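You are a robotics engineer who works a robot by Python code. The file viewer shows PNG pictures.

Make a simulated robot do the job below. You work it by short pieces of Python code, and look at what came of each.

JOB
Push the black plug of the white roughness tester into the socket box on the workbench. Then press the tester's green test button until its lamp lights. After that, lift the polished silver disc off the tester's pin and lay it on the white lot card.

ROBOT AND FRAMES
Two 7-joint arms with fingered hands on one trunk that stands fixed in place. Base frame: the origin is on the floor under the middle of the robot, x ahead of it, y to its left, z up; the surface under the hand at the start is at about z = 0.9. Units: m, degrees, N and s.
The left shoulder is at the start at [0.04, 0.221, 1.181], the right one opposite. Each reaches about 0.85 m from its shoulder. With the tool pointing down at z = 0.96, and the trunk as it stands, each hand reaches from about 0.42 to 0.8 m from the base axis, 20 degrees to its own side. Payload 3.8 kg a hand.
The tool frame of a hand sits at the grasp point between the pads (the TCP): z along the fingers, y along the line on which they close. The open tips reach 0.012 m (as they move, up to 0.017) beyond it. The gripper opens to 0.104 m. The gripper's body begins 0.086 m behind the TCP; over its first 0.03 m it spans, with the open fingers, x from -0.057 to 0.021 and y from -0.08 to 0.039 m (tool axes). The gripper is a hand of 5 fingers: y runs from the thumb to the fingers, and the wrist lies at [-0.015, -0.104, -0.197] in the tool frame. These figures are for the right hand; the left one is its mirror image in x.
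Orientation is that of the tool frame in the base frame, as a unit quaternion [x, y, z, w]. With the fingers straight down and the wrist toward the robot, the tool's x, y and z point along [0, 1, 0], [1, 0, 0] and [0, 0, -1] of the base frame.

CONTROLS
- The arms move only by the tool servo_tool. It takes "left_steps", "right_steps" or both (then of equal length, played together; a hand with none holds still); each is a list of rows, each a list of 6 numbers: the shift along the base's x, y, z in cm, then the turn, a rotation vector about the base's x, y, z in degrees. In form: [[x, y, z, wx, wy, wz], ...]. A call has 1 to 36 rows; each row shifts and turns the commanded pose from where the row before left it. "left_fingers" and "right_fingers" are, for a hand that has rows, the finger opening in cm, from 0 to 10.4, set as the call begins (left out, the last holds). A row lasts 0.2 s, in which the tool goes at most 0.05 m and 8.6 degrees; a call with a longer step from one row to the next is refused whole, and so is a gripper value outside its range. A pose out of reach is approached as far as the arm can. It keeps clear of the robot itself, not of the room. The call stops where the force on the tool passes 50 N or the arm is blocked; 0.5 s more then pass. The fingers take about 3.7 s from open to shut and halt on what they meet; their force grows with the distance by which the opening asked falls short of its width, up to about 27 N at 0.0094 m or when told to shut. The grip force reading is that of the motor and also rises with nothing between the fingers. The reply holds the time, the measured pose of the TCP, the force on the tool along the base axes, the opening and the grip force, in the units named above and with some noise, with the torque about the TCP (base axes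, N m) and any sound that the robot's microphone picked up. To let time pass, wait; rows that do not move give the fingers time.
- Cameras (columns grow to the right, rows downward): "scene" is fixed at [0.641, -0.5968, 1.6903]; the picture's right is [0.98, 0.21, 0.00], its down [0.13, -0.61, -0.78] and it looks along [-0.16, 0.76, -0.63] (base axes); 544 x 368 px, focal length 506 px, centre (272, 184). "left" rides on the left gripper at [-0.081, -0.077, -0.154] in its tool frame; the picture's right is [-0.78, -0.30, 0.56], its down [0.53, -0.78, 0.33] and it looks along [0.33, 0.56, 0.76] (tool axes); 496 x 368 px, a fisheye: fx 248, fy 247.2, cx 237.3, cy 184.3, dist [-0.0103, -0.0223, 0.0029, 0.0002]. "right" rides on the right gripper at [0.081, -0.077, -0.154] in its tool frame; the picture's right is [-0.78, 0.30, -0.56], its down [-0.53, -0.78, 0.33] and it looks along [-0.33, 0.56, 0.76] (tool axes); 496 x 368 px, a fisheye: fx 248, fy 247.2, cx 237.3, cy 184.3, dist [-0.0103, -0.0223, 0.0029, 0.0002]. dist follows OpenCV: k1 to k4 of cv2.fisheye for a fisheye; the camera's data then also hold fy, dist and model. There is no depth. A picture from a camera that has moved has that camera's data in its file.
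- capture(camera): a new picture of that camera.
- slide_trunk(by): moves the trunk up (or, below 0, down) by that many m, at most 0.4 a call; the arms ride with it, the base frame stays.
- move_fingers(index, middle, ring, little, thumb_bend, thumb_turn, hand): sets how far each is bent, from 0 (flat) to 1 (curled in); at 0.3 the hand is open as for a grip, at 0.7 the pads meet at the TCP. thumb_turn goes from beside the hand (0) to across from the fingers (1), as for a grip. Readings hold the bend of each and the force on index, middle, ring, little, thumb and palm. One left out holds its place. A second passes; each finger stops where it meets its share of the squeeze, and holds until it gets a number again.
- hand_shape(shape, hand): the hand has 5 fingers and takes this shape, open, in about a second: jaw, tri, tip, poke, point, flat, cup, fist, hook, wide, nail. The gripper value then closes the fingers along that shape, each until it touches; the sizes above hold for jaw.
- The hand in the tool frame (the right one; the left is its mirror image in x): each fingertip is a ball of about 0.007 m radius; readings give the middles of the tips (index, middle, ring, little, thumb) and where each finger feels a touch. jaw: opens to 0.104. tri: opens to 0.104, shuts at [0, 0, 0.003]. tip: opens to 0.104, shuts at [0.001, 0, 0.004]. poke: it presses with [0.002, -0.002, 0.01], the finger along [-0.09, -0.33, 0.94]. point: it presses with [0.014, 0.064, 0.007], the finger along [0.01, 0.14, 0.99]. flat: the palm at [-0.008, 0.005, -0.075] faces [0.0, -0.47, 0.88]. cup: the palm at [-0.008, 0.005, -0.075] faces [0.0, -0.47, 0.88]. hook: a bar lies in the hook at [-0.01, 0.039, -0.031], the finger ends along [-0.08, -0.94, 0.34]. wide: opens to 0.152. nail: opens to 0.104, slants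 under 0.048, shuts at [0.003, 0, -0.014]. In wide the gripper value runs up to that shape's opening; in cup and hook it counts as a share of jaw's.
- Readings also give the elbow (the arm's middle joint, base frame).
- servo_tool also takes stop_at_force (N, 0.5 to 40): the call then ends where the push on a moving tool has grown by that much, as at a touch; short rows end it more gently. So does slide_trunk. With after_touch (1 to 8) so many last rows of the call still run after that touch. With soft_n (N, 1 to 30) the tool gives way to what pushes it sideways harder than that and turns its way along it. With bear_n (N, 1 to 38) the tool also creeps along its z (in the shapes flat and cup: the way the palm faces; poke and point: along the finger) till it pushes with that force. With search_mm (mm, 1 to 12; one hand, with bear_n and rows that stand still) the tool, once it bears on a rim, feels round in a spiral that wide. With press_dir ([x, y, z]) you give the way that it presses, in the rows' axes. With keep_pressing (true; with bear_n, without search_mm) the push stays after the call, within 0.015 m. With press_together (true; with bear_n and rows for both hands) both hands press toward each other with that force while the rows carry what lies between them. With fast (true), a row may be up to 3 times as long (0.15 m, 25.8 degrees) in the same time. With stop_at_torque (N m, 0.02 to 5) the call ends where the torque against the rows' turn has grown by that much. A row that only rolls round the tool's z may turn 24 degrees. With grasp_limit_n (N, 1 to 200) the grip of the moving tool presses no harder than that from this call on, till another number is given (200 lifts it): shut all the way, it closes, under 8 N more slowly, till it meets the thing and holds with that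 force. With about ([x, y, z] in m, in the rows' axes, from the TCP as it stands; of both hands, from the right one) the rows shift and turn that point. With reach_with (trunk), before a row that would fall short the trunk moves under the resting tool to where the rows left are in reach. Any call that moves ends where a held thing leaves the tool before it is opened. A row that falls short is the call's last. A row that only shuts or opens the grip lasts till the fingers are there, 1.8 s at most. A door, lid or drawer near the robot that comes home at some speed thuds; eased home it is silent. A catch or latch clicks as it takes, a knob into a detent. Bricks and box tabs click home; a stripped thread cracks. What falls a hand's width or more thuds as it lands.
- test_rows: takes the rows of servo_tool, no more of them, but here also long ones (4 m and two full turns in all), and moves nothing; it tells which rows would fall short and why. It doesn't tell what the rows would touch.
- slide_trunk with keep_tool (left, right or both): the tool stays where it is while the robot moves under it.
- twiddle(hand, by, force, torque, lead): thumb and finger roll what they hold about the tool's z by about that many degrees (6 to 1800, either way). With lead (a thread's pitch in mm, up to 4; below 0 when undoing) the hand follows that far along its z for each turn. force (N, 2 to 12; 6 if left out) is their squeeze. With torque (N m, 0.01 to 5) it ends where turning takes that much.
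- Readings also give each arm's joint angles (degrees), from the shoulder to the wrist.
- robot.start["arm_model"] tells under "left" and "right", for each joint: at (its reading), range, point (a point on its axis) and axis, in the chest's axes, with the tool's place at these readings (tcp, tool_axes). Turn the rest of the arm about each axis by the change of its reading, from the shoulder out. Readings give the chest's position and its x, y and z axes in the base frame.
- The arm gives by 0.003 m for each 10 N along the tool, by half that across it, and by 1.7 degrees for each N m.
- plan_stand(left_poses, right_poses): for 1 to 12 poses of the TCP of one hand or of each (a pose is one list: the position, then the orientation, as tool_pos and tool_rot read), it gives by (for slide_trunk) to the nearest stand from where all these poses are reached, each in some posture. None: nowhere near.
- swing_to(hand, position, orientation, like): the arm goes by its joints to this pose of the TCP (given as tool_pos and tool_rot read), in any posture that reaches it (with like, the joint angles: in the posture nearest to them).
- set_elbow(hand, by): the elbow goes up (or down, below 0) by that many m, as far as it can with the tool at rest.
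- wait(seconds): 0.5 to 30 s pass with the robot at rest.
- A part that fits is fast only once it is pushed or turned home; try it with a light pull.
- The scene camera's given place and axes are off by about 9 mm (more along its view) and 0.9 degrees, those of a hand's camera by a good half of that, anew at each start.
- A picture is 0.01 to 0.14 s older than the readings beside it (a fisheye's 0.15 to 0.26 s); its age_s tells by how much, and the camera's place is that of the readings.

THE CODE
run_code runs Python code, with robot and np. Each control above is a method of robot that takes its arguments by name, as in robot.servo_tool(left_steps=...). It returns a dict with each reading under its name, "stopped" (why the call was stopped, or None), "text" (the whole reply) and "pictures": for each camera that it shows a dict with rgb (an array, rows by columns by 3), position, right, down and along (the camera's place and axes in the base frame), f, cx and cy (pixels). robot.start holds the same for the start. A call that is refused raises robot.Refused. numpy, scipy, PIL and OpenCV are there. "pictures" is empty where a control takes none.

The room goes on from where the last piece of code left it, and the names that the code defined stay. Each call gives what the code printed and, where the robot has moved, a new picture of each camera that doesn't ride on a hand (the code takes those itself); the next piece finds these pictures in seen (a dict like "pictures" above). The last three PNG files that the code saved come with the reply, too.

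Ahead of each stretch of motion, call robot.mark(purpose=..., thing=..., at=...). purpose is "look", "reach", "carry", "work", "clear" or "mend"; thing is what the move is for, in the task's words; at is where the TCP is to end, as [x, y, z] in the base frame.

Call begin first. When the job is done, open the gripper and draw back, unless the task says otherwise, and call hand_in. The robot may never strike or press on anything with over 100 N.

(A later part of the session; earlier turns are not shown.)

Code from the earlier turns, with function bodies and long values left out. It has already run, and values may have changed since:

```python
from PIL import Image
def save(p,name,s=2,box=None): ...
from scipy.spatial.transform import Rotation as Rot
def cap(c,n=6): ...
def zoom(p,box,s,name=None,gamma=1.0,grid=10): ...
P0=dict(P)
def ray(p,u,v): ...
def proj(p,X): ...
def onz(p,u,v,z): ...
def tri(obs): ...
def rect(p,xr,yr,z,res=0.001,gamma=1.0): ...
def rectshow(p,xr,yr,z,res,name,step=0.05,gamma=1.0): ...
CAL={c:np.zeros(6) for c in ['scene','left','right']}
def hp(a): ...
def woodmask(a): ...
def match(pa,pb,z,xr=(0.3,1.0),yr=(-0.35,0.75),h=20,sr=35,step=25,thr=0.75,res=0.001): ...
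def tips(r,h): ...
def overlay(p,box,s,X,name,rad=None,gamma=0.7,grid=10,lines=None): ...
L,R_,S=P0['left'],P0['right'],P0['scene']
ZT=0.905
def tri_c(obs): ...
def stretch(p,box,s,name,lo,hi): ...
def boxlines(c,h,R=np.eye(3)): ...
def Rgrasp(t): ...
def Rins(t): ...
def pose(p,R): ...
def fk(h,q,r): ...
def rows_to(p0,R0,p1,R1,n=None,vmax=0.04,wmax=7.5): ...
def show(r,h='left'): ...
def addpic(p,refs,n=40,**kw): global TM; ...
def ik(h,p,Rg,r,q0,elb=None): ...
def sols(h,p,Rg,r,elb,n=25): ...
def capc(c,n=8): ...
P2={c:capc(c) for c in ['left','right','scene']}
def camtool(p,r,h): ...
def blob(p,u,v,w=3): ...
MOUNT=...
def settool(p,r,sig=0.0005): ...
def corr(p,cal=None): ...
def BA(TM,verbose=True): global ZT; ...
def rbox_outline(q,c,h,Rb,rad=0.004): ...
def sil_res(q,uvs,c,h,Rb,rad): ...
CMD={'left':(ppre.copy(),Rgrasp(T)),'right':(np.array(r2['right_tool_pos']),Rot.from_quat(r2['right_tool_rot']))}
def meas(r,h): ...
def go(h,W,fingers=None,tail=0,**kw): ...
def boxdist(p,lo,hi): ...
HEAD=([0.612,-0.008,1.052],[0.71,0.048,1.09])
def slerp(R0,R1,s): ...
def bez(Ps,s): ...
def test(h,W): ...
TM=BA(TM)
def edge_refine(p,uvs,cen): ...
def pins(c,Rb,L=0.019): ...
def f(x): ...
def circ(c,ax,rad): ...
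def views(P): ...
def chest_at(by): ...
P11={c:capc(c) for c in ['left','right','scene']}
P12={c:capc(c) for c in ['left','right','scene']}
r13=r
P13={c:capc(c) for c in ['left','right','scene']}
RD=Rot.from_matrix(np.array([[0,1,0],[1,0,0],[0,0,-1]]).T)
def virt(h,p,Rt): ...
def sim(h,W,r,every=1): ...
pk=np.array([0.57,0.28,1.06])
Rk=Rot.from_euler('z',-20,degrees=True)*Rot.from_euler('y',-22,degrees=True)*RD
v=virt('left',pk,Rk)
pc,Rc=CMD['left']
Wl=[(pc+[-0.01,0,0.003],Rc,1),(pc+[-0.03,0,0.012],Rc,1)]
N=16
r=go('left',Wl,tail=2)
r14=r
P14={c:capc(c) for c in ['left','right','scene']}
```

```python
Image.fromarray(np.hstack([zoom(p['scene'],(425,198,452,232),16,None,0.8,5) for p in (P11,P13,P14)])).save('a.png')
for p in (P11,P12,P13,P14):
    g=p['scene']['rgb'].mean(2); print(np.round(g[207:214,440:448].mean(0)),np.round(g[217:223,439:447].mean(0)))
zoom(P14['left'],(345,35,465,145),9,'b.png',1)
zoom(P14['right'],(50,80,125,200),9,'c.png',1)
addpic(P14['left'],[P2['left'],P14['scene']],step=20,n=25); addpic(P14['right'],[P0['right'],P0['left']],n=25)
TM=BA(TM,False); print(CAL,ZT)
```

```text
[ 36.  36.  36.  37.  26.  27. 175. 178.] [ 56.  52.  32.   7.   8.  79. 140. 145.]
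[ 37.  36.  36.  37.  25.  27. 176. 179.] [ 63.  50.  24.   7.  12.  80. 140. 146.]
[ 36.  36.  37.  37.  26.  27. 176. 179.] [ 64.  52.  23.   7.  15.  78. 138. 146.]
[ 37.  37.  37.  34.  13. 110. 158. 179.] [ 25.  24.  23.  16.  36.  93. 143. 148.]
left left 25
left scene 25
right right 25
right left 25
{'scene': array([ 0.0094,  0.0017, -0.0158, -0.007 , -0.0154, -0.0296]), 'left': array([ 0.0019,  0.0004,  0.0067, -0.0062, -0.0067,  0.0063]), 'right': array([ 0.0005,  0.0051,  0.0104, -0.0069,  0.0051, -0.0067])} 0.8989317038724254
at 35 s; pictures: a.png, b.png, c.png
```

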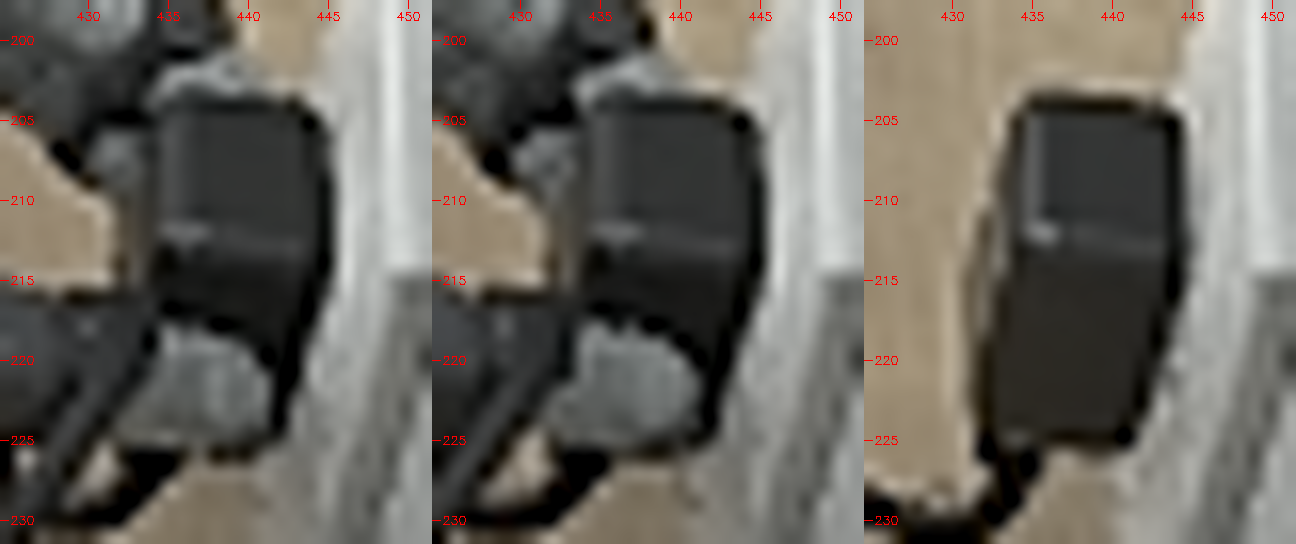

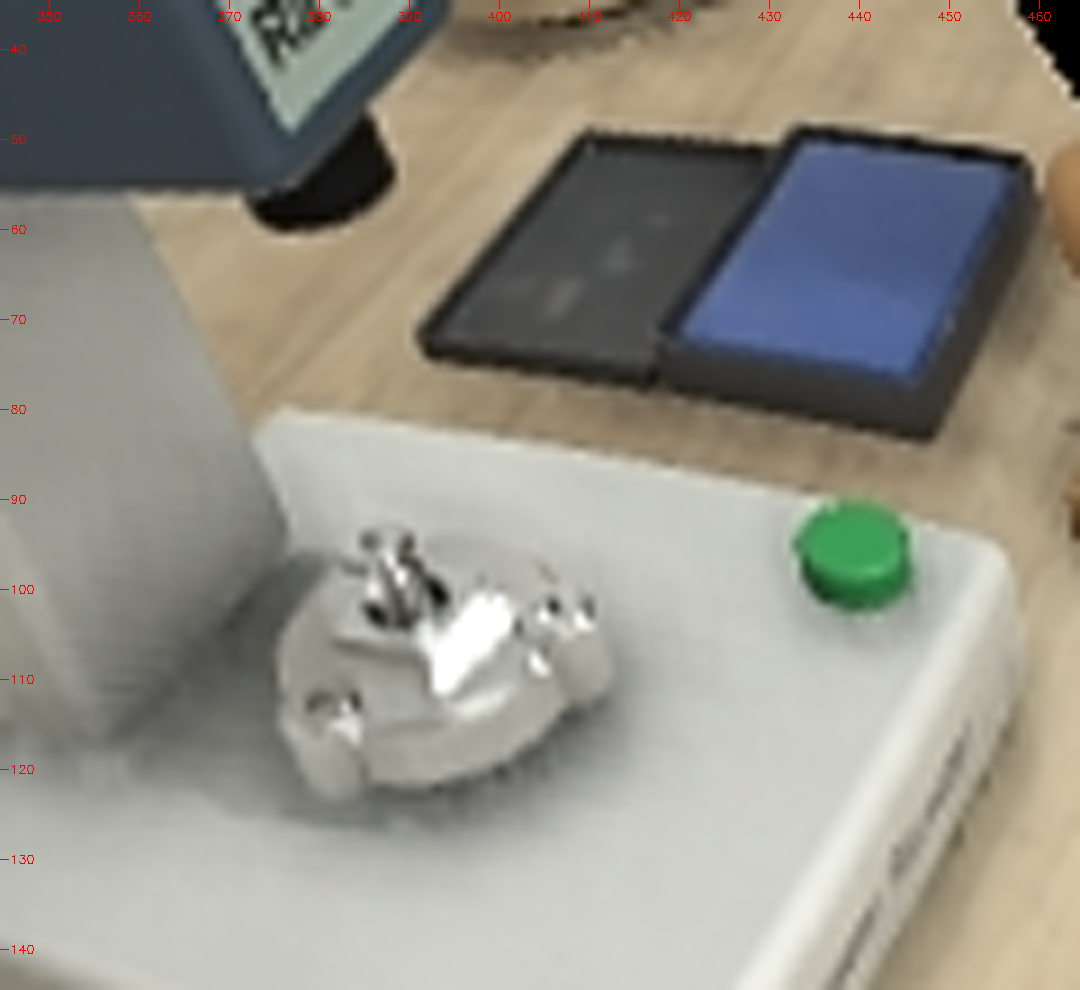

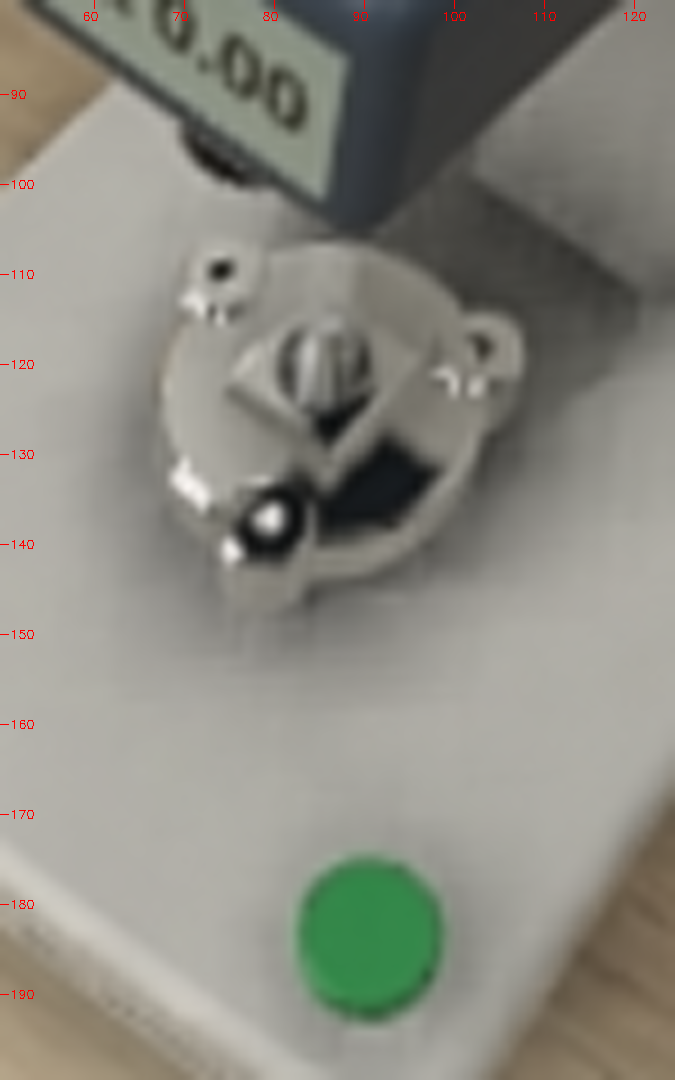

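```python
Lq,Rq_,Sq=P14['left'],P14['right'],P14['scene']
M={'btn':[(Lq,439.3,94.3),(Rq_,90.6,183.2),(S,309.6,307.5),(L,410.7,107.8),(R_,88.5,206.8)],
'earL':[(Lq,381,112.7),(Rq_,74.2,109.3),(S,351.3,277)],
'earF':[(Lq,406.3,102.3),(Rq_,79.5,136.8),(S,333,287.3)],
'earB':[(Rq_,103.2,118.2),(S,356.5,296.3),(L,376.4,91.1),(R_,95.3,155.2)],
'pin':[(Lq,387.5,96),(Rq_,86,119.5),(S,348,283.3)],
'sqF':[(Lq,392.5,107),(Rq_,75,122.5)],
'stamp':[(R_,127,252.5),(S,280.3,341.3),(L,447,93),(Rq_,143.5,244.5)],
}
for k,o in M.items(): print(k,*tri_c(o))
Z=np.array([0,0,1.])
DC=np.array([0.6542,0.0205,0])
ls=[circ(DC+Z*z,Z,0.0255) for z in (0.951,0.939)]+[circ(np.array([0.5945,-0.035,z]),Z,.011) for z in(0.941,0.931)]+[circ(np.array([0.63,0.0205,1.035]),Z,.011)]+boxlines([0.66,0.02,0.915],[.09,.08,.016])+boxlines([0.661,0.0205,1.069],[.049,.029,.017])
overlay(corr(Lq),(315,5,465,190),5.5,[],'a.png',lines=ls,gamma=1)
overlay(corr(Rq_),(10,10,165,215),5,[],'b.png',lines=ls,gamma=1)
overlay(corr(S),(285,215,415,350),7,[],'c.png',lines=ls,gamma=1)
for u,v in [(205.3,264),(241,269),(223.6,319.6),(186.3,313.3)]: print(onz(corr(S),u,v,ZT))
```

```text
btn [ 0.5934 -0.0356  0.9417] [[-0.1, 0.2], [-0.0, -0.0], [0.0, 0.1], [0.4, -0.1], [-0.3, -0.3]]
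earL [0.6583 0.0455 0.9531] [[-0.7, -0.3], [-0.2, 0.9], [-0.0, -0.1]]
earF [0.6294 0.0117 0.9535] [[-0.2, -0.5], [-0.9, 1.1], [0.7, 0.1]]
earB [0.6744 0.0036 0.9527] [[-0.2, 0.1], [0.7, -0.4], [0.3, 0.2], [0.2, 0.4]]
pin [0.6541 0.0191 0.9636] [[1.3, 0.5], [0.3, -1.8], [-0.0, 0.1]]
sqF [0.6436 0.0304 0.9547] [[0.1, 0.0], [0.0, -0.1]]
stamp [ 0.5588 -0.1297  0.9607] [[0.1, -0.4], [-0.6, -0.1], [-0.3, 0.0], [0.4, 0.2]]
[0.3584 0.0515 0.8989]
[0.4345 0.057  0.8989]
[ 0.4382 -0.0705  0.8989]
[ 0.3653 -0.0745  0.8989]
at 35 s; pictures: a.png, b.png, c.png
```

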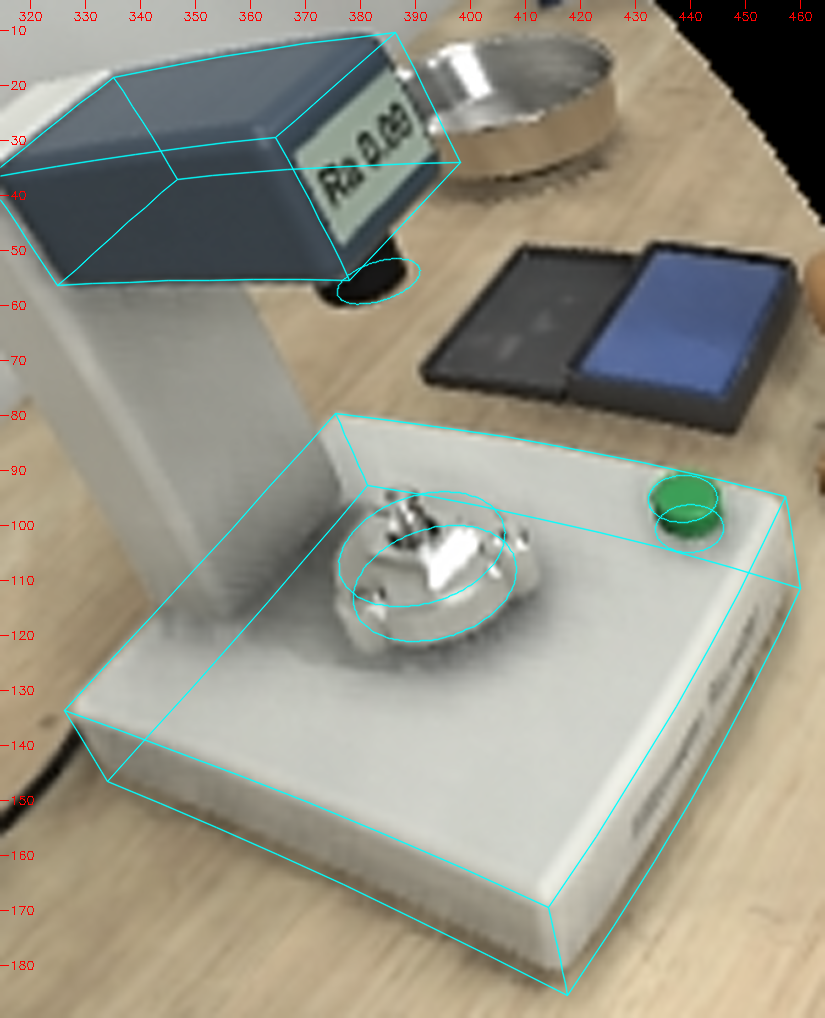

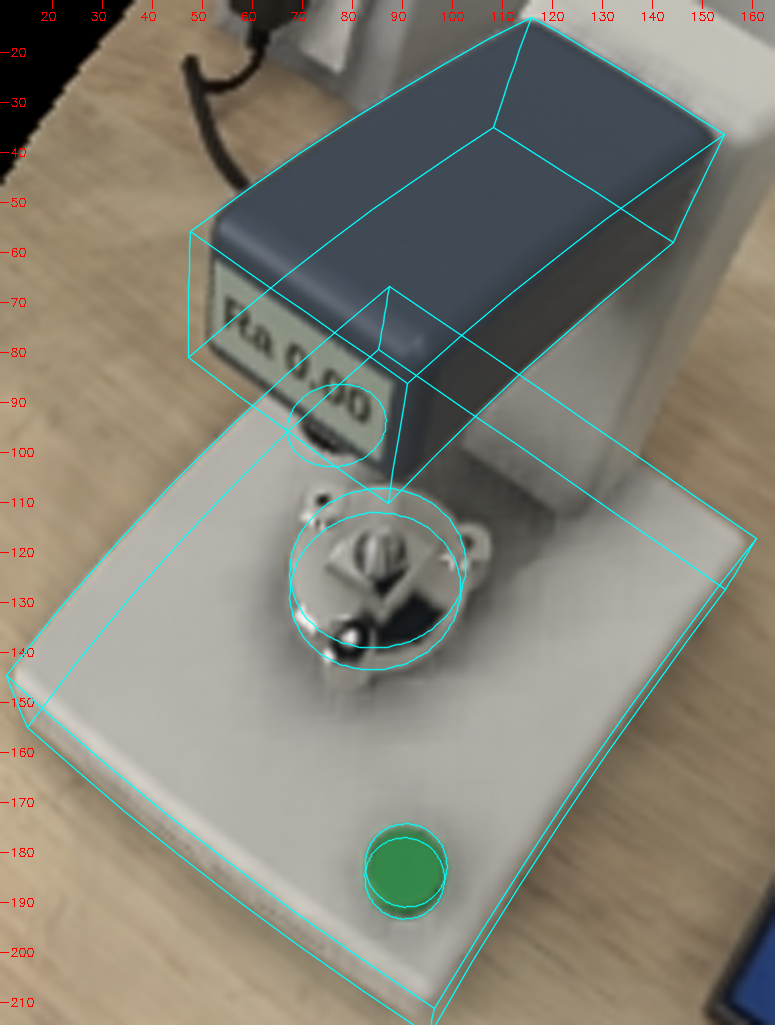

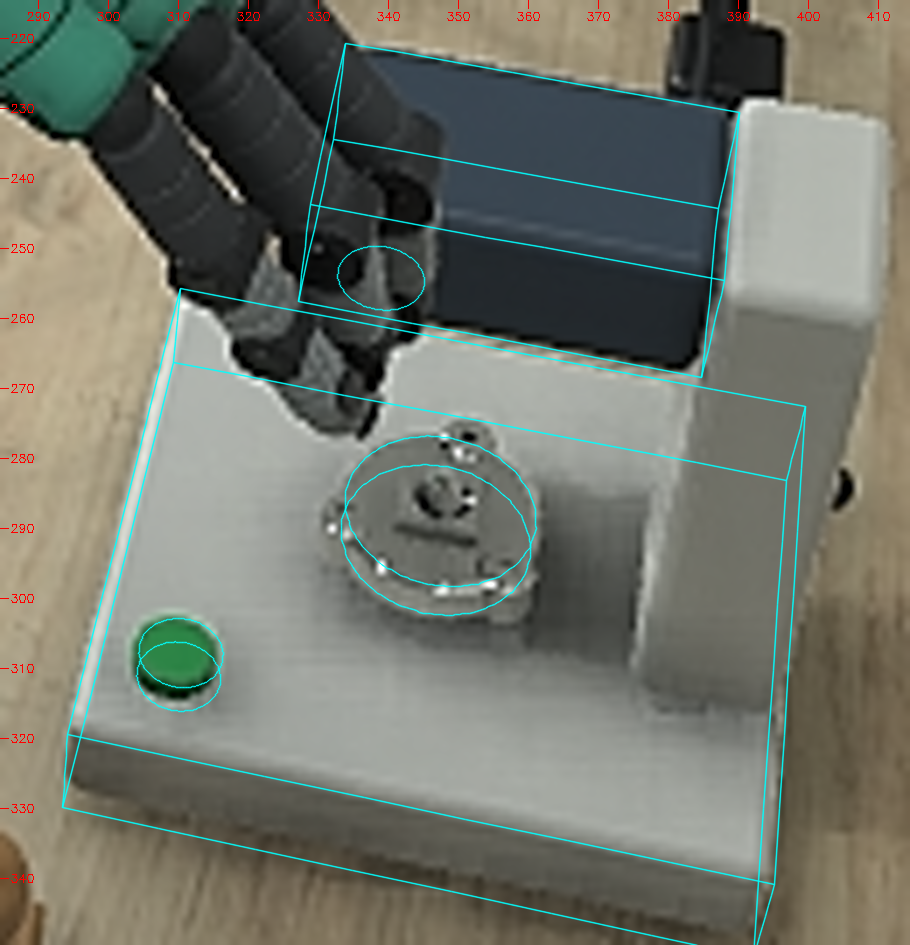

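```python
BT=np.array([0.5935,-0.0355,0.9417])
Rb=Rot.from_euler('x',15,degrees=True)*Rot.from_euler('y',-15,degrees=True)*RD
print(Rb.apply([-0.09,-0.33,0.94]))
tipoff=np.array([0.002,-0.002,0.01])-0.007*np.array([-0.09,-0.33,0.94])
pb=BT+[0,0,0.007]-Rb.apply(tipoff); print(pb)
CMD['right']=meas(r14,'right'); pc,Rc=CMD['right']
N=9; Wr=[(bez([pc,[0.585,-0.06,1.05],pb+[0,0,0.018]],i/N),slerp(Rc,Rb,min(1,i/6)),1) for i in range(1,N+1)]
sim('right',Wr+[(pb-[0,0,.008],Rb)],r14); test('right',Wr+[(pb-[0,0,.008],Rb)])
B=np.array([[x,y,z] for x in np.linspace(-.058,.023,5) for y in np.linspace(-.052,.041,6) for z in np.linspace(-.129,-.01,13)])
for p,Rg,_ in Wr+[(pb,Rb,1)]: print(round(min(boxdist(x,*HEAD) for x in p+Rg.apply(B)),3),round(boxdist(p+Rg.apply([.088,-.089,-.171]),*HEAD),3),end=' | ')
```

```text
[-0.0755  0.1702 -0.9828]
[ 0.5923 -0.0389  0.9511]
[ 0.5759 -0.138   1.0893] [ 102.   44.  -68.  101. -115.   89. -126.] elb [ 0.2851 -0.404   1.1486] wr [ 0.4629 -0.1606  1.281 ] 0.0
[ 0.5783 -0.1189  1.0769] [ 100.   43.  -68.  104. -118.   86. -121.] elb [ 0.2867 -0.4028  1.1398] wr [ 0.457  -0.149   1.2623] 0.0
[ 0.5807 -0.1017  1.0637] [  97.   43.  -69.  106. -122.   83. -117.] elb [ 0.2876 -0.402   1.1304] wr [ 0.4513 -0.139   1.2422] 0.0
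[ 0.5829 -0.0864  1.0498] [  95.   43.  -69.  109. -126.   79. -112.] elb [ 0.2878 -0.4015  1.1202] wr [ 0.4457 -0.1306  1.2207] 0.0
[ 0.585  -0.0731  1.0351] [  92.   43.  -70.  111. -131.   76. -108.] elb [ 0.2873 -0.4015  1.1091] wr [ 0.4403 -0.1237  1.1979] 0.0
[ 0.587  -0.0616  1.0197] [  89.   43.  -71.  112. -137.   73. -104.] elb [ 0.2858 -0.4018  1.0973] wr [ 0.4351 -0.1184  1.1737] 0.0
[ 0.5889 -0.0521  1.0036] [  88.   42.  -73.  112. -139.   72. -102.] elb [ 0.2895 -0.3956  1.0905] wr [ 0.437  -0.1089  1.1576] 0.0
[ 0.5906 -0.0445  0.9867] [  87.   41.  -74.  111. -142.   71. -101.] elb [ 0.292  -0.3904  1.0833] wr [ 0.4388 -0.1013  1.1407] 0.0
[ 0.5923 -0.0389  0.9691] [  85.   40.  -75.  110. -144.   70. -100.] elb [ 0.2933 -0.3864  1.0759] wr [ 0.4404 -0.0956  1.1231] 0.0
[ 0.5923 -0.0389  0.9431] [  83.   40.  -77.  110. -147.   68.  -98.] elb [ 0.2904 -0.387   1.0652] wr [ 0.4404 -0.0956  1.0971] 0.0
every row is in reach
right fingertips at the last pose, as now bent (base frame): [[0.649, -0.037, 0.957], [0.65, -0.053, 0.952], [0.649, -0.07, 0.952], [0.642, -0.089, 0.965], [0.535, -0.035, 0.927]]
0.109 0.221 | 0.09 0.211 | 0.073 0.202 | 0.059 0.193 | 0.046 0.186 | 0.037 0.179 | 0.032 0.17 | 0.03 0.162 | 0.029 0.155 | 0.033 0.151 |
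at 35 s; pictures: scene
```

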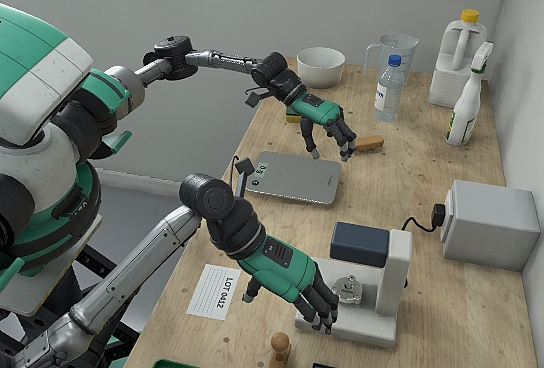

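```python
def snap(r):
    P={c:capc(c) for c in ['left','right','scene']}
    for h in ['left','right']: settool(P[h],r)
    return P
robot.mark(purpose='reach',thing='green test button',at=pb.tolist())
r=robot.hand_shape(shape='poke',hand='right'); r15=r; P15=snap(r)
r=go('right',Wr,tail=2); show(r,'right'); r16=r; P16=snap(r)
P15['left']['d']=P16['left']['d']=P14['left']['d']
print(tips(r,'right'))
overlay(corr(P16['left']),(370,20,496,130),8,tips(r,'right'),'a.png',0.007)
overlay(corr(P16['right']),(60,60,360,330),3.5,list(tips(r,'right'))+[BT],'b.png',0.007)
overlay(corr(P15['scene']),(230,235,345,330),9,tips(r15,'right'),'c.png',0.007)
```

```text
err [ 1.1846 -1.3254  1.0673] [-0.1838 -0.1787  0.1247]
stopped None t 39.4
  tool_pos [0.5935, -0.0402, 0.9702]
  tool_rot [0.706, 0.684, 0.183, 0.002]
  ft_force [-0.3, 0.4, -0.1]
  wrist_torque [-0.02, 0.0, -0.02]
  grip_width 0.0
  grip_force 0.0
  bend [0.71, 0.93, 0.95, 0.96, 1.0, 1.0]
  finger forces [0.1, 0.0, 0.0, 0.0, 0.0, 0.0]
  fingertips [[0.0019, 0.001, 0.0037], [-0.0093, -0.0023, -0.0466], [-0.0247, -0.0064, -0.0551], [-0.037, -0.0089, -0.0613], [0.0067, -0.003, -0.0419]]
  joint angles [85.6, 40.2, -75.4, 110.5, -144.0, 70.0, -99.5]
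  elbow [0.2935, -0.3858, 1.0782]
  chest [0.0166, -0.0007, 1.1338]
  * left_mean force [0.16, 0.05, 0.32]
  * right_mean force [0.33, 0.17, -0.49]
  * right joints allow a turn about the tool's z of [300.0, -50.0]
[[ 0.5954 -0.0375  0.9675]
 [ 0.5791 -0.0606  1.0107]
 [ 0.573  -0.0773  1.0137]
 [ 0.569  -0.0906  1.0157]
 [ 0.5796 -0.0439  1.0102]]
at 39 s; pictures: scene, a.png, b.png, c.png
```

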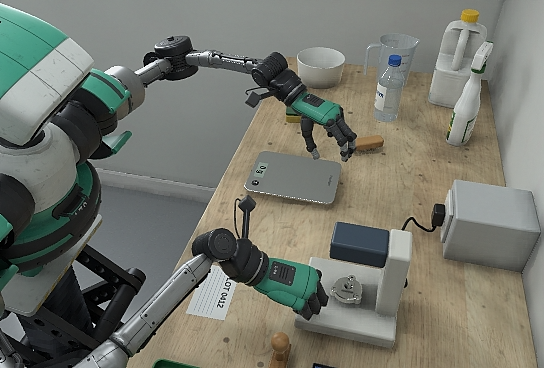

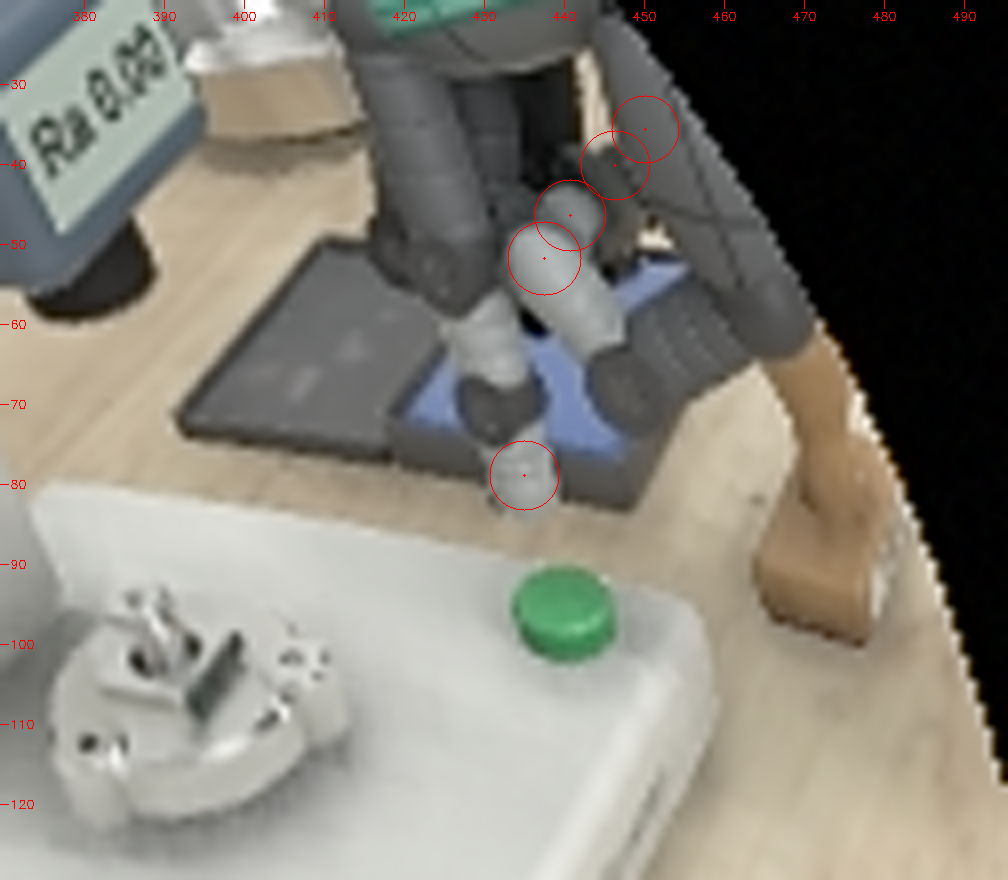

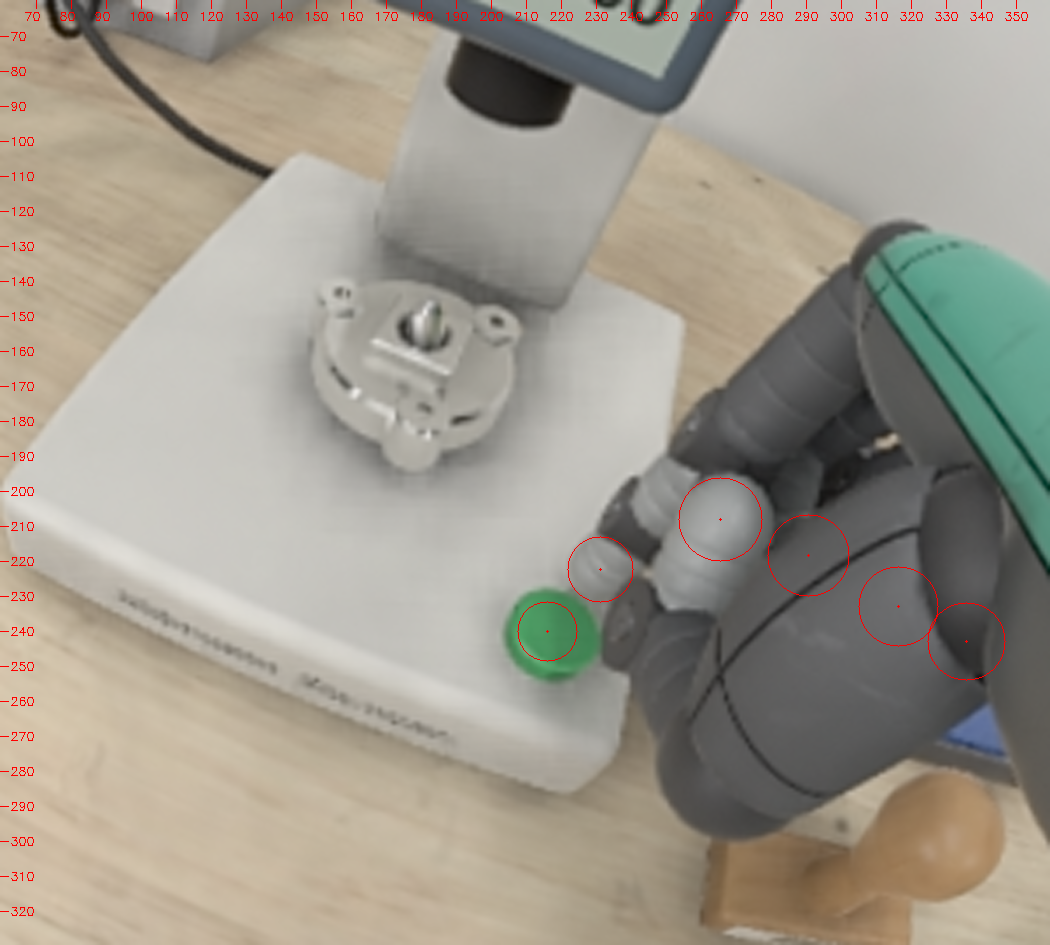

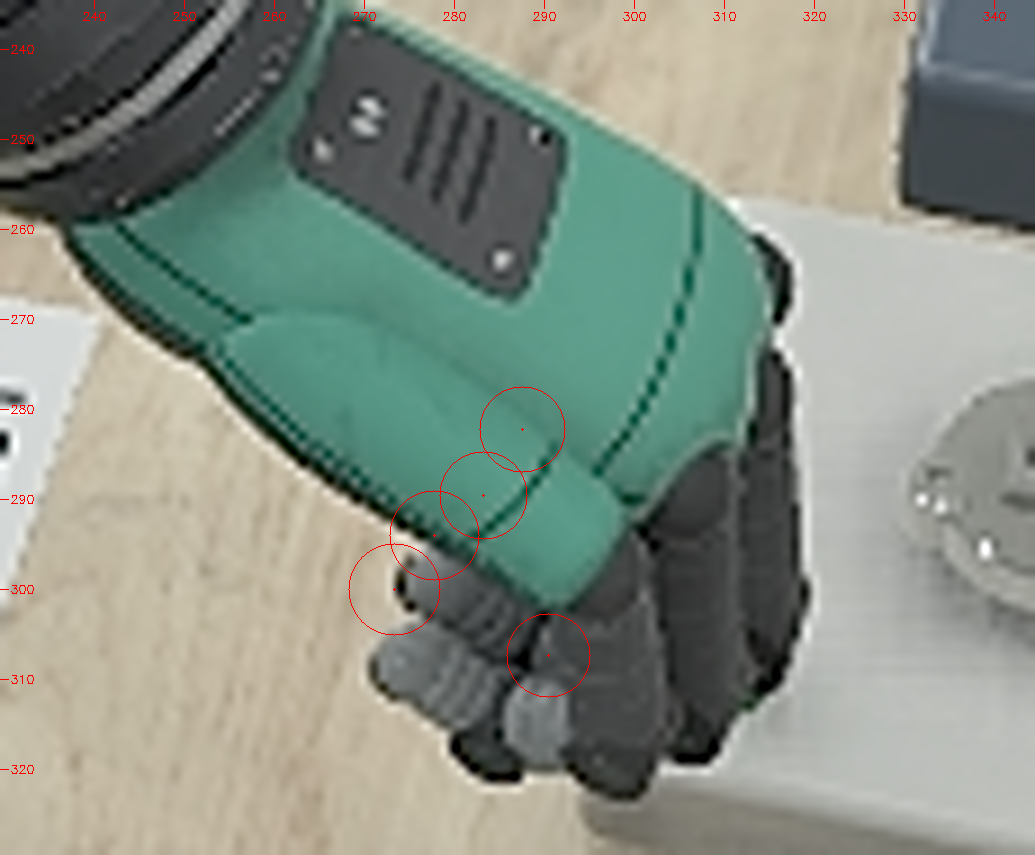

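```python
robot.mark(purpose='work',thing='green test button',at=(pb-[0,0,0.004]).tolist())
pc,Rc=CMD['right']
r=go('right',[(pc+[-0.0015,0.0015,-0.012],Rc,3),(pc+[-0.0015,0.0015,-0.028],Rc,10)],stop_at_force=7); show(r,'right'); r17=r; P17=snap(r)
print(tips(r,'right')[0])
zoom(P17['left'],(290,0,496,190),5,'a.png',1,0); save(P17['right'],'b.png',2.5)
```

```text
err [-1.9154 -0.4254  9.7673] [-0.1838 -0.1787  0.1247]
stopped stopped in row 12 (right hand): the force on the tool changed by as much as was asked; the commanded pose now lies on the row's line, as far along as the tool got t 42.3
  tool_pos [0.5889, -0.0378, 0.9509]
  tool_rot [0.706, 0.684, 0.183, 0.002]
  ft_force [0.5, 1.3, 2.8]
  wrist_torque [0.0, -0.05, -0.04]
  grip_width 0.0
  grip_force 0.1
  bend [0.71, 0.93, 0.95, 0.96, 1.0, 1.0]
  finger forces [2.5, 0.0, 0.0, 0.0, 0.0, 0.0]
  fingertips [[0.0019, 0.001, 0.0037], [-0.0093, -0.0023, -0.0466], [-0.0247, -0.0064, -0.0551], [-0.037, -0.0089, -0.0613], [0.0067, -0.003, -0.0419]]
  joint angles [83.7, 40.0, -76.7, 110.6, -146.7, 68.8, -97.9]
  elbow [0.2895, -0.3857, 1.0689]
  chest [0.0164, -0.0007, 1.1338]
  * right_touch [[-0.0029, 0.0018, 0.0098], None, None, None, None]
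  * right joints allow a turn about the tool's z of [300.0, -50.0]
  * heard click
  * stopped in row 12 (right hand) the force on the tool changed by as much as was asked; the commanded pose now lies on the row's line, as far along as the tool got
[ 0.5908 -0.0351  0.9482]
at 42 s; pictures: scene, a.png, b.png
```

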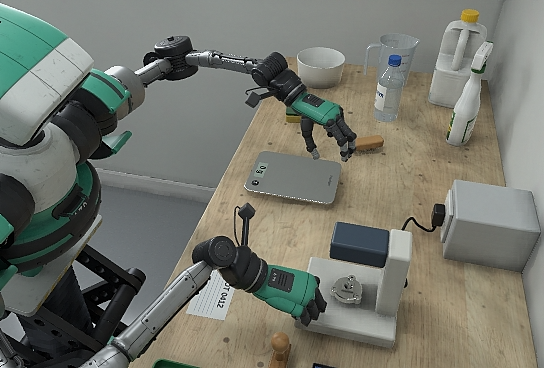

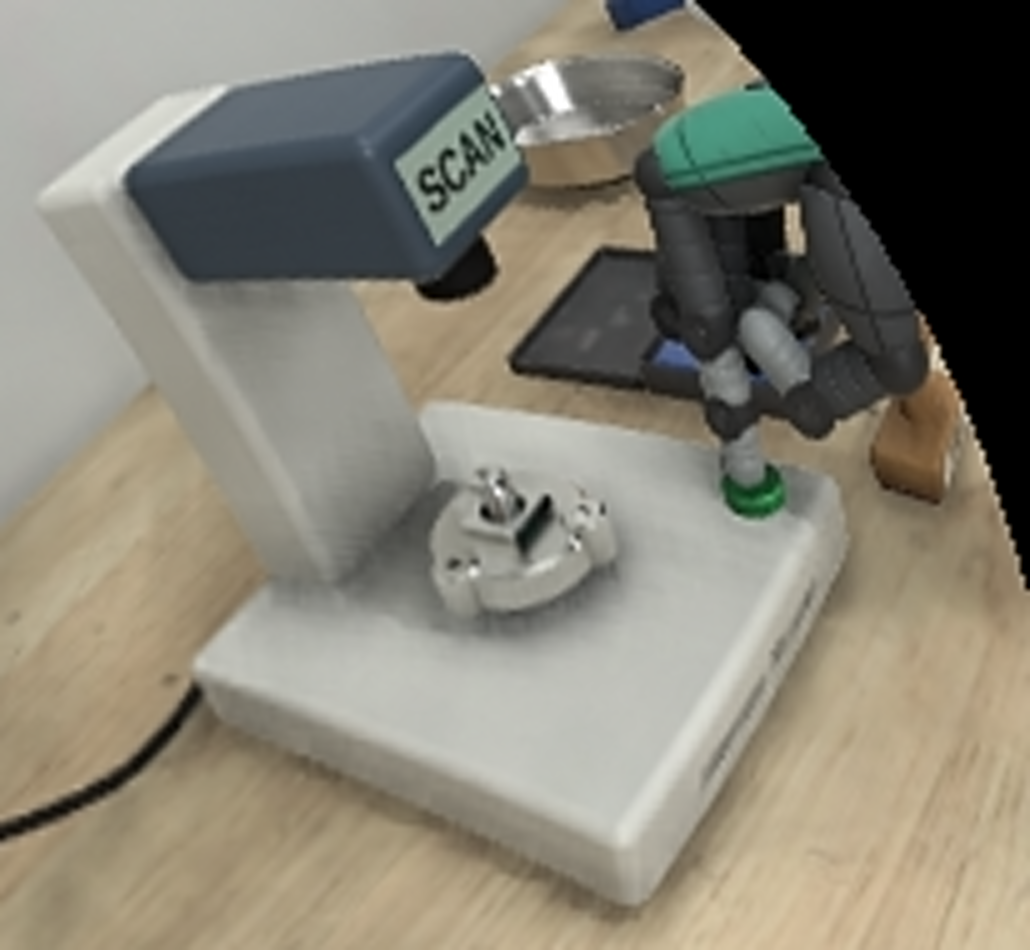

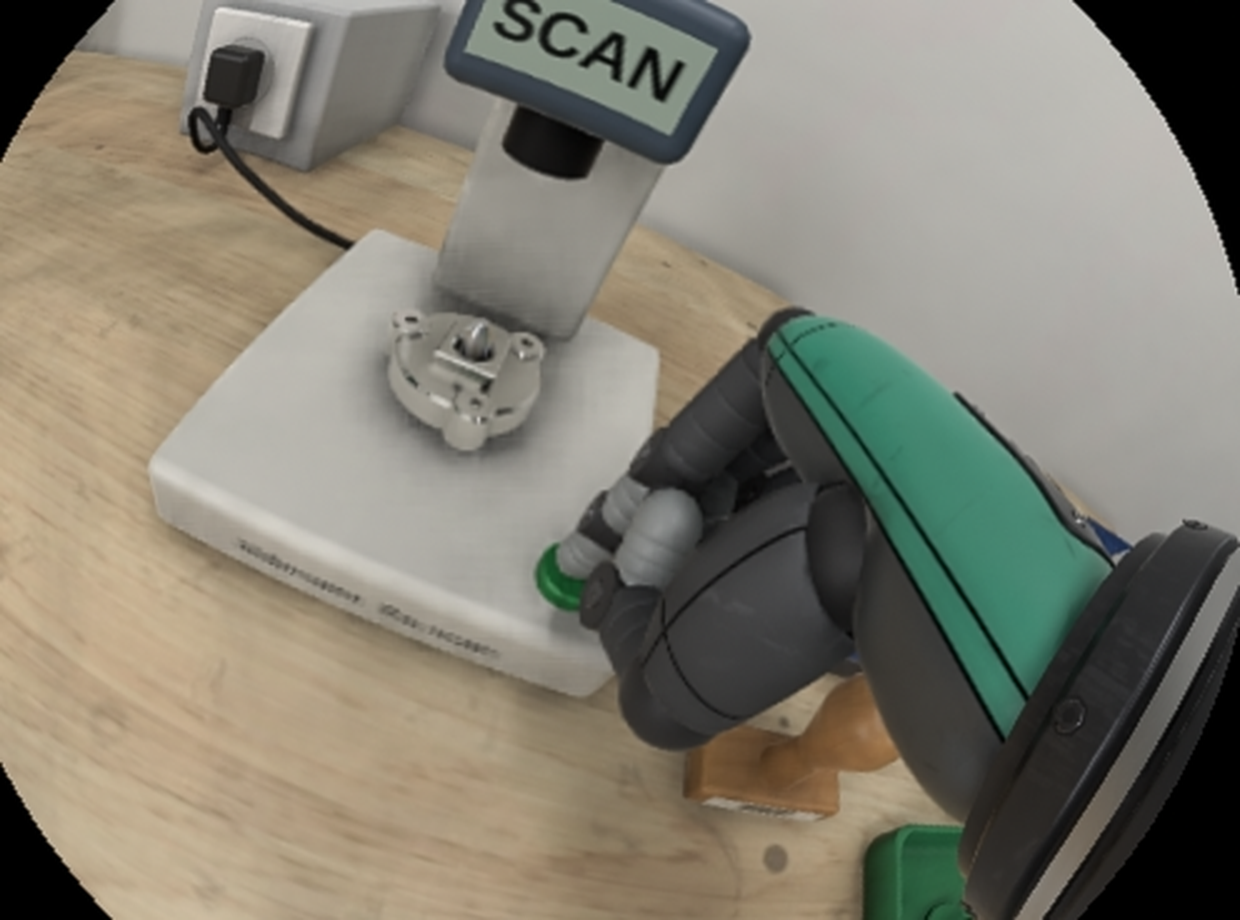

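```python
r=robot.wait(seconds=1.5); show(r,'right'); r18=r; P18=snap(r)
zoom(P18['left'],(290,0,496,190),5,'a.png',1,0); save(P18['right'],'b.png',2.5)
Image.fromarray(np.hstack([zoom(p['left'],(420,75,460,115),10,None,1,5) for p in (P16,P17,P18)])).save('c.png')
```

```text
stopped None t 43.8
  tool_pos [0.5891, -0.0378, 0.951]
  tool_rot [0.706, 0.684, 0.183, 0.002]
  ft_force [1.7, 0.5, 4.1]
  wrist_torque [0.0, -0.07, 0.05]
  grip_width 0.0
  grip_force 0.0
  bend [0.71, 0.93, 0.95, 0.96, 1.0, 1.0]
  finger forces [2.7, 0.0, 0.0, 0.0, 0.1, 0.0]
  fingertips [[0.0019, 0.001, 0.0037], [-0.0093, -0.0023, -0.0466], [-0.0247, -0.0064, -0.0551], [-0.037, -0.0089, -0.0613], [0.0067, -0.003, -0.0419]]
  joint angles [83.7, 40.0, -76.7, 110.5, -146.7, 68.8, -97.9]
  elbow [0.2895, -0.3857, 1.0689]
  chest [0.0163, -0.0007, 1.1338]
  * left_mean force [-0.06, -0.04, -0.09]
  * right_mean force [0.34, -0.01, 2.59]
  * right_touch [[-0.0032, 0.0024, 0.0099], None, None, None, None]
at 44 s; pictures: scene, a.png, b.png, c.png
```

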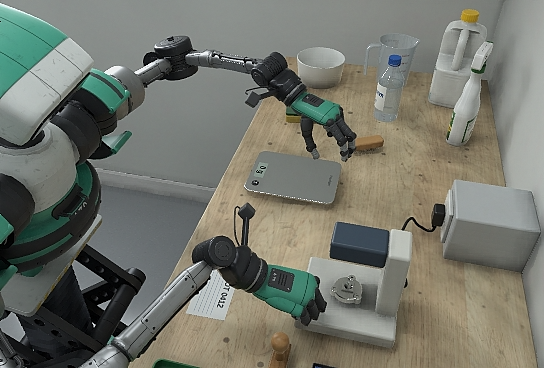

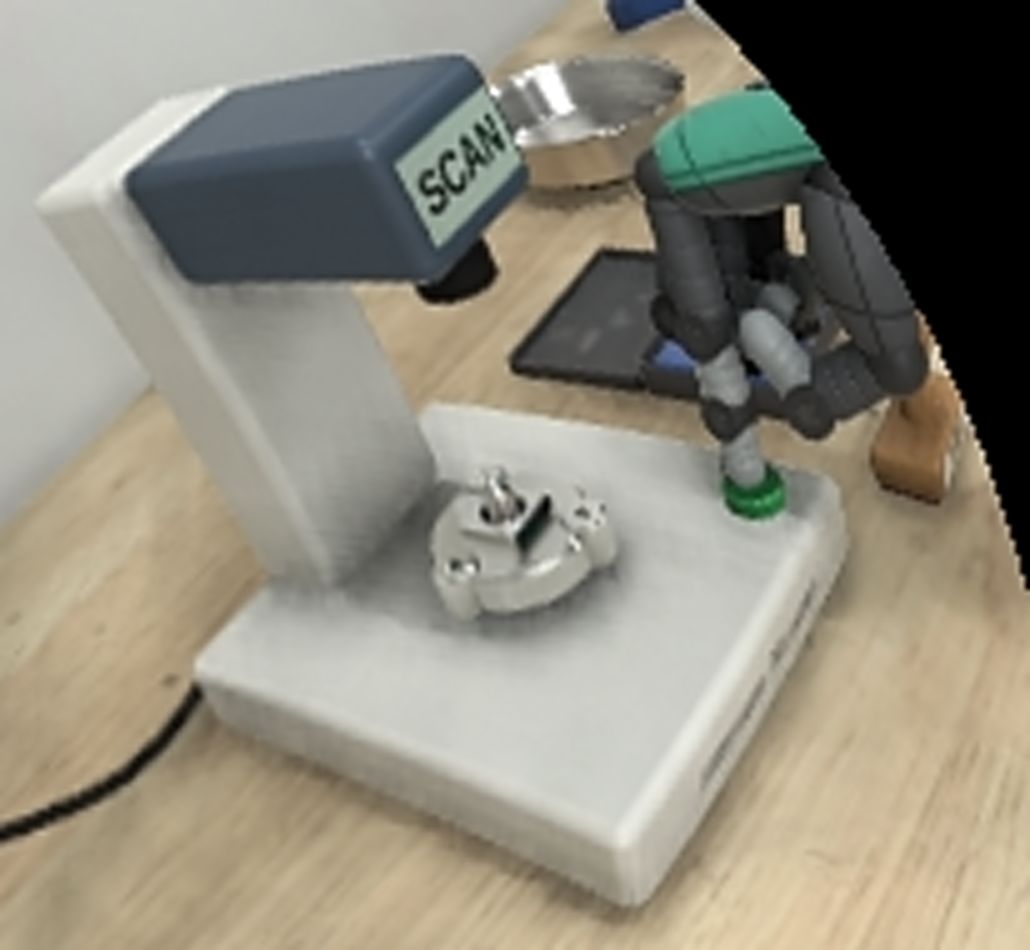

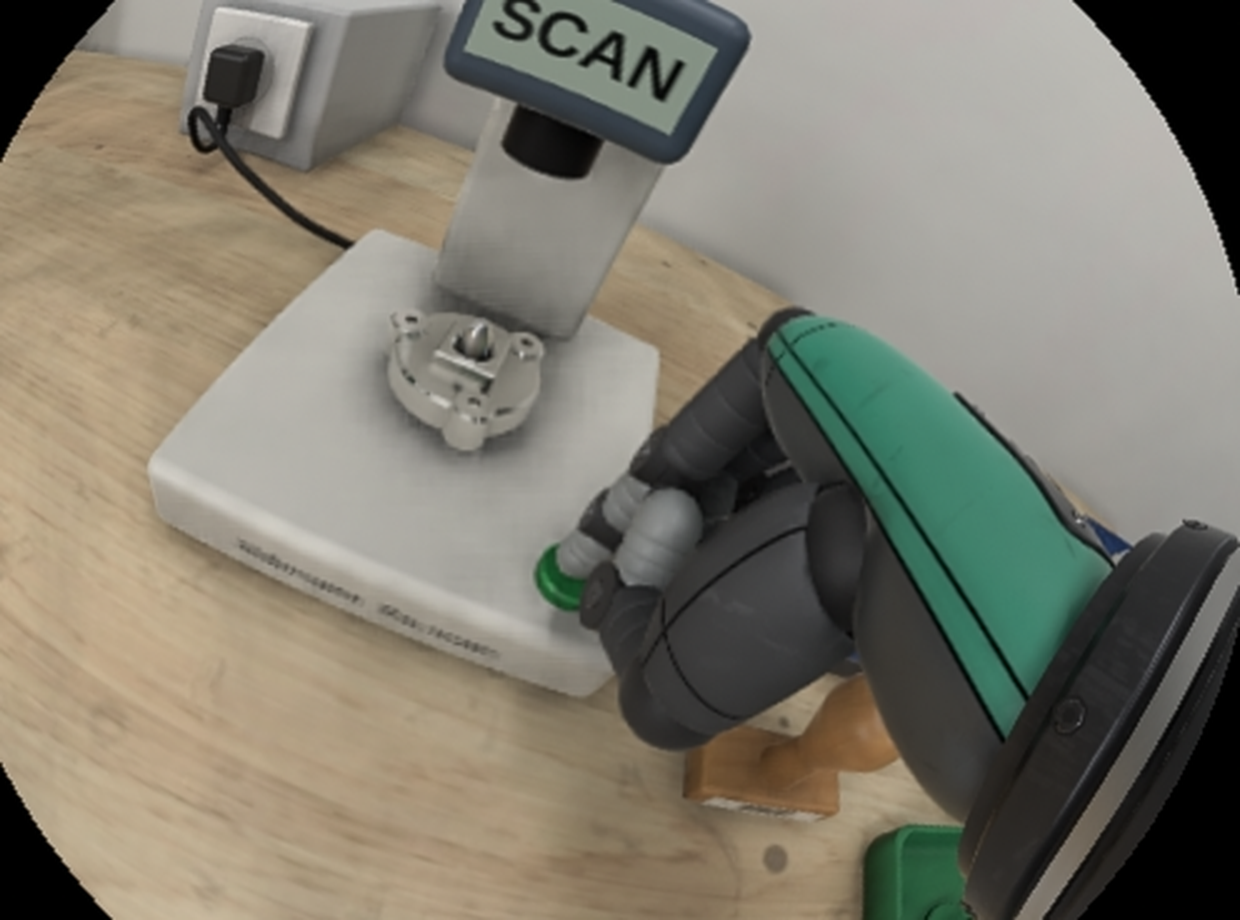

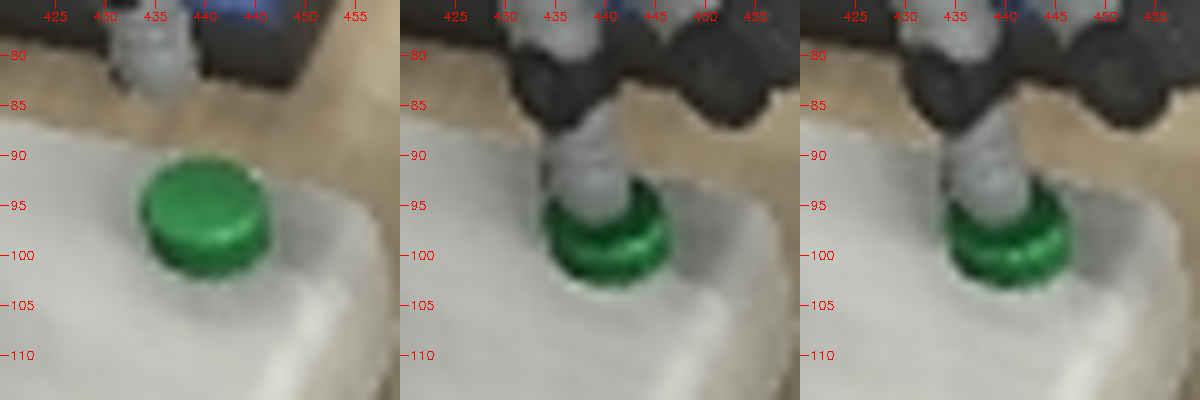

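```python
r=robot.wait(seconds=3); print(r['right_mean force'],r.get('heard')); r19=r; P19=snap(r)
zoom(P19['left'],(290,0,496,190),5,'a.png',1,0); save(P19['right'],'b.png',2.5)
Image.fromarray(np.hstack([zoom(p['scene'],(285,210,420,355),4,None,1,0) for p in (P16,P19)])).save('c.png')
```

```text
[0.77, -0.2, 2.36] None
at 47 s; pictures: scene, a.png, b.png, c.png
```

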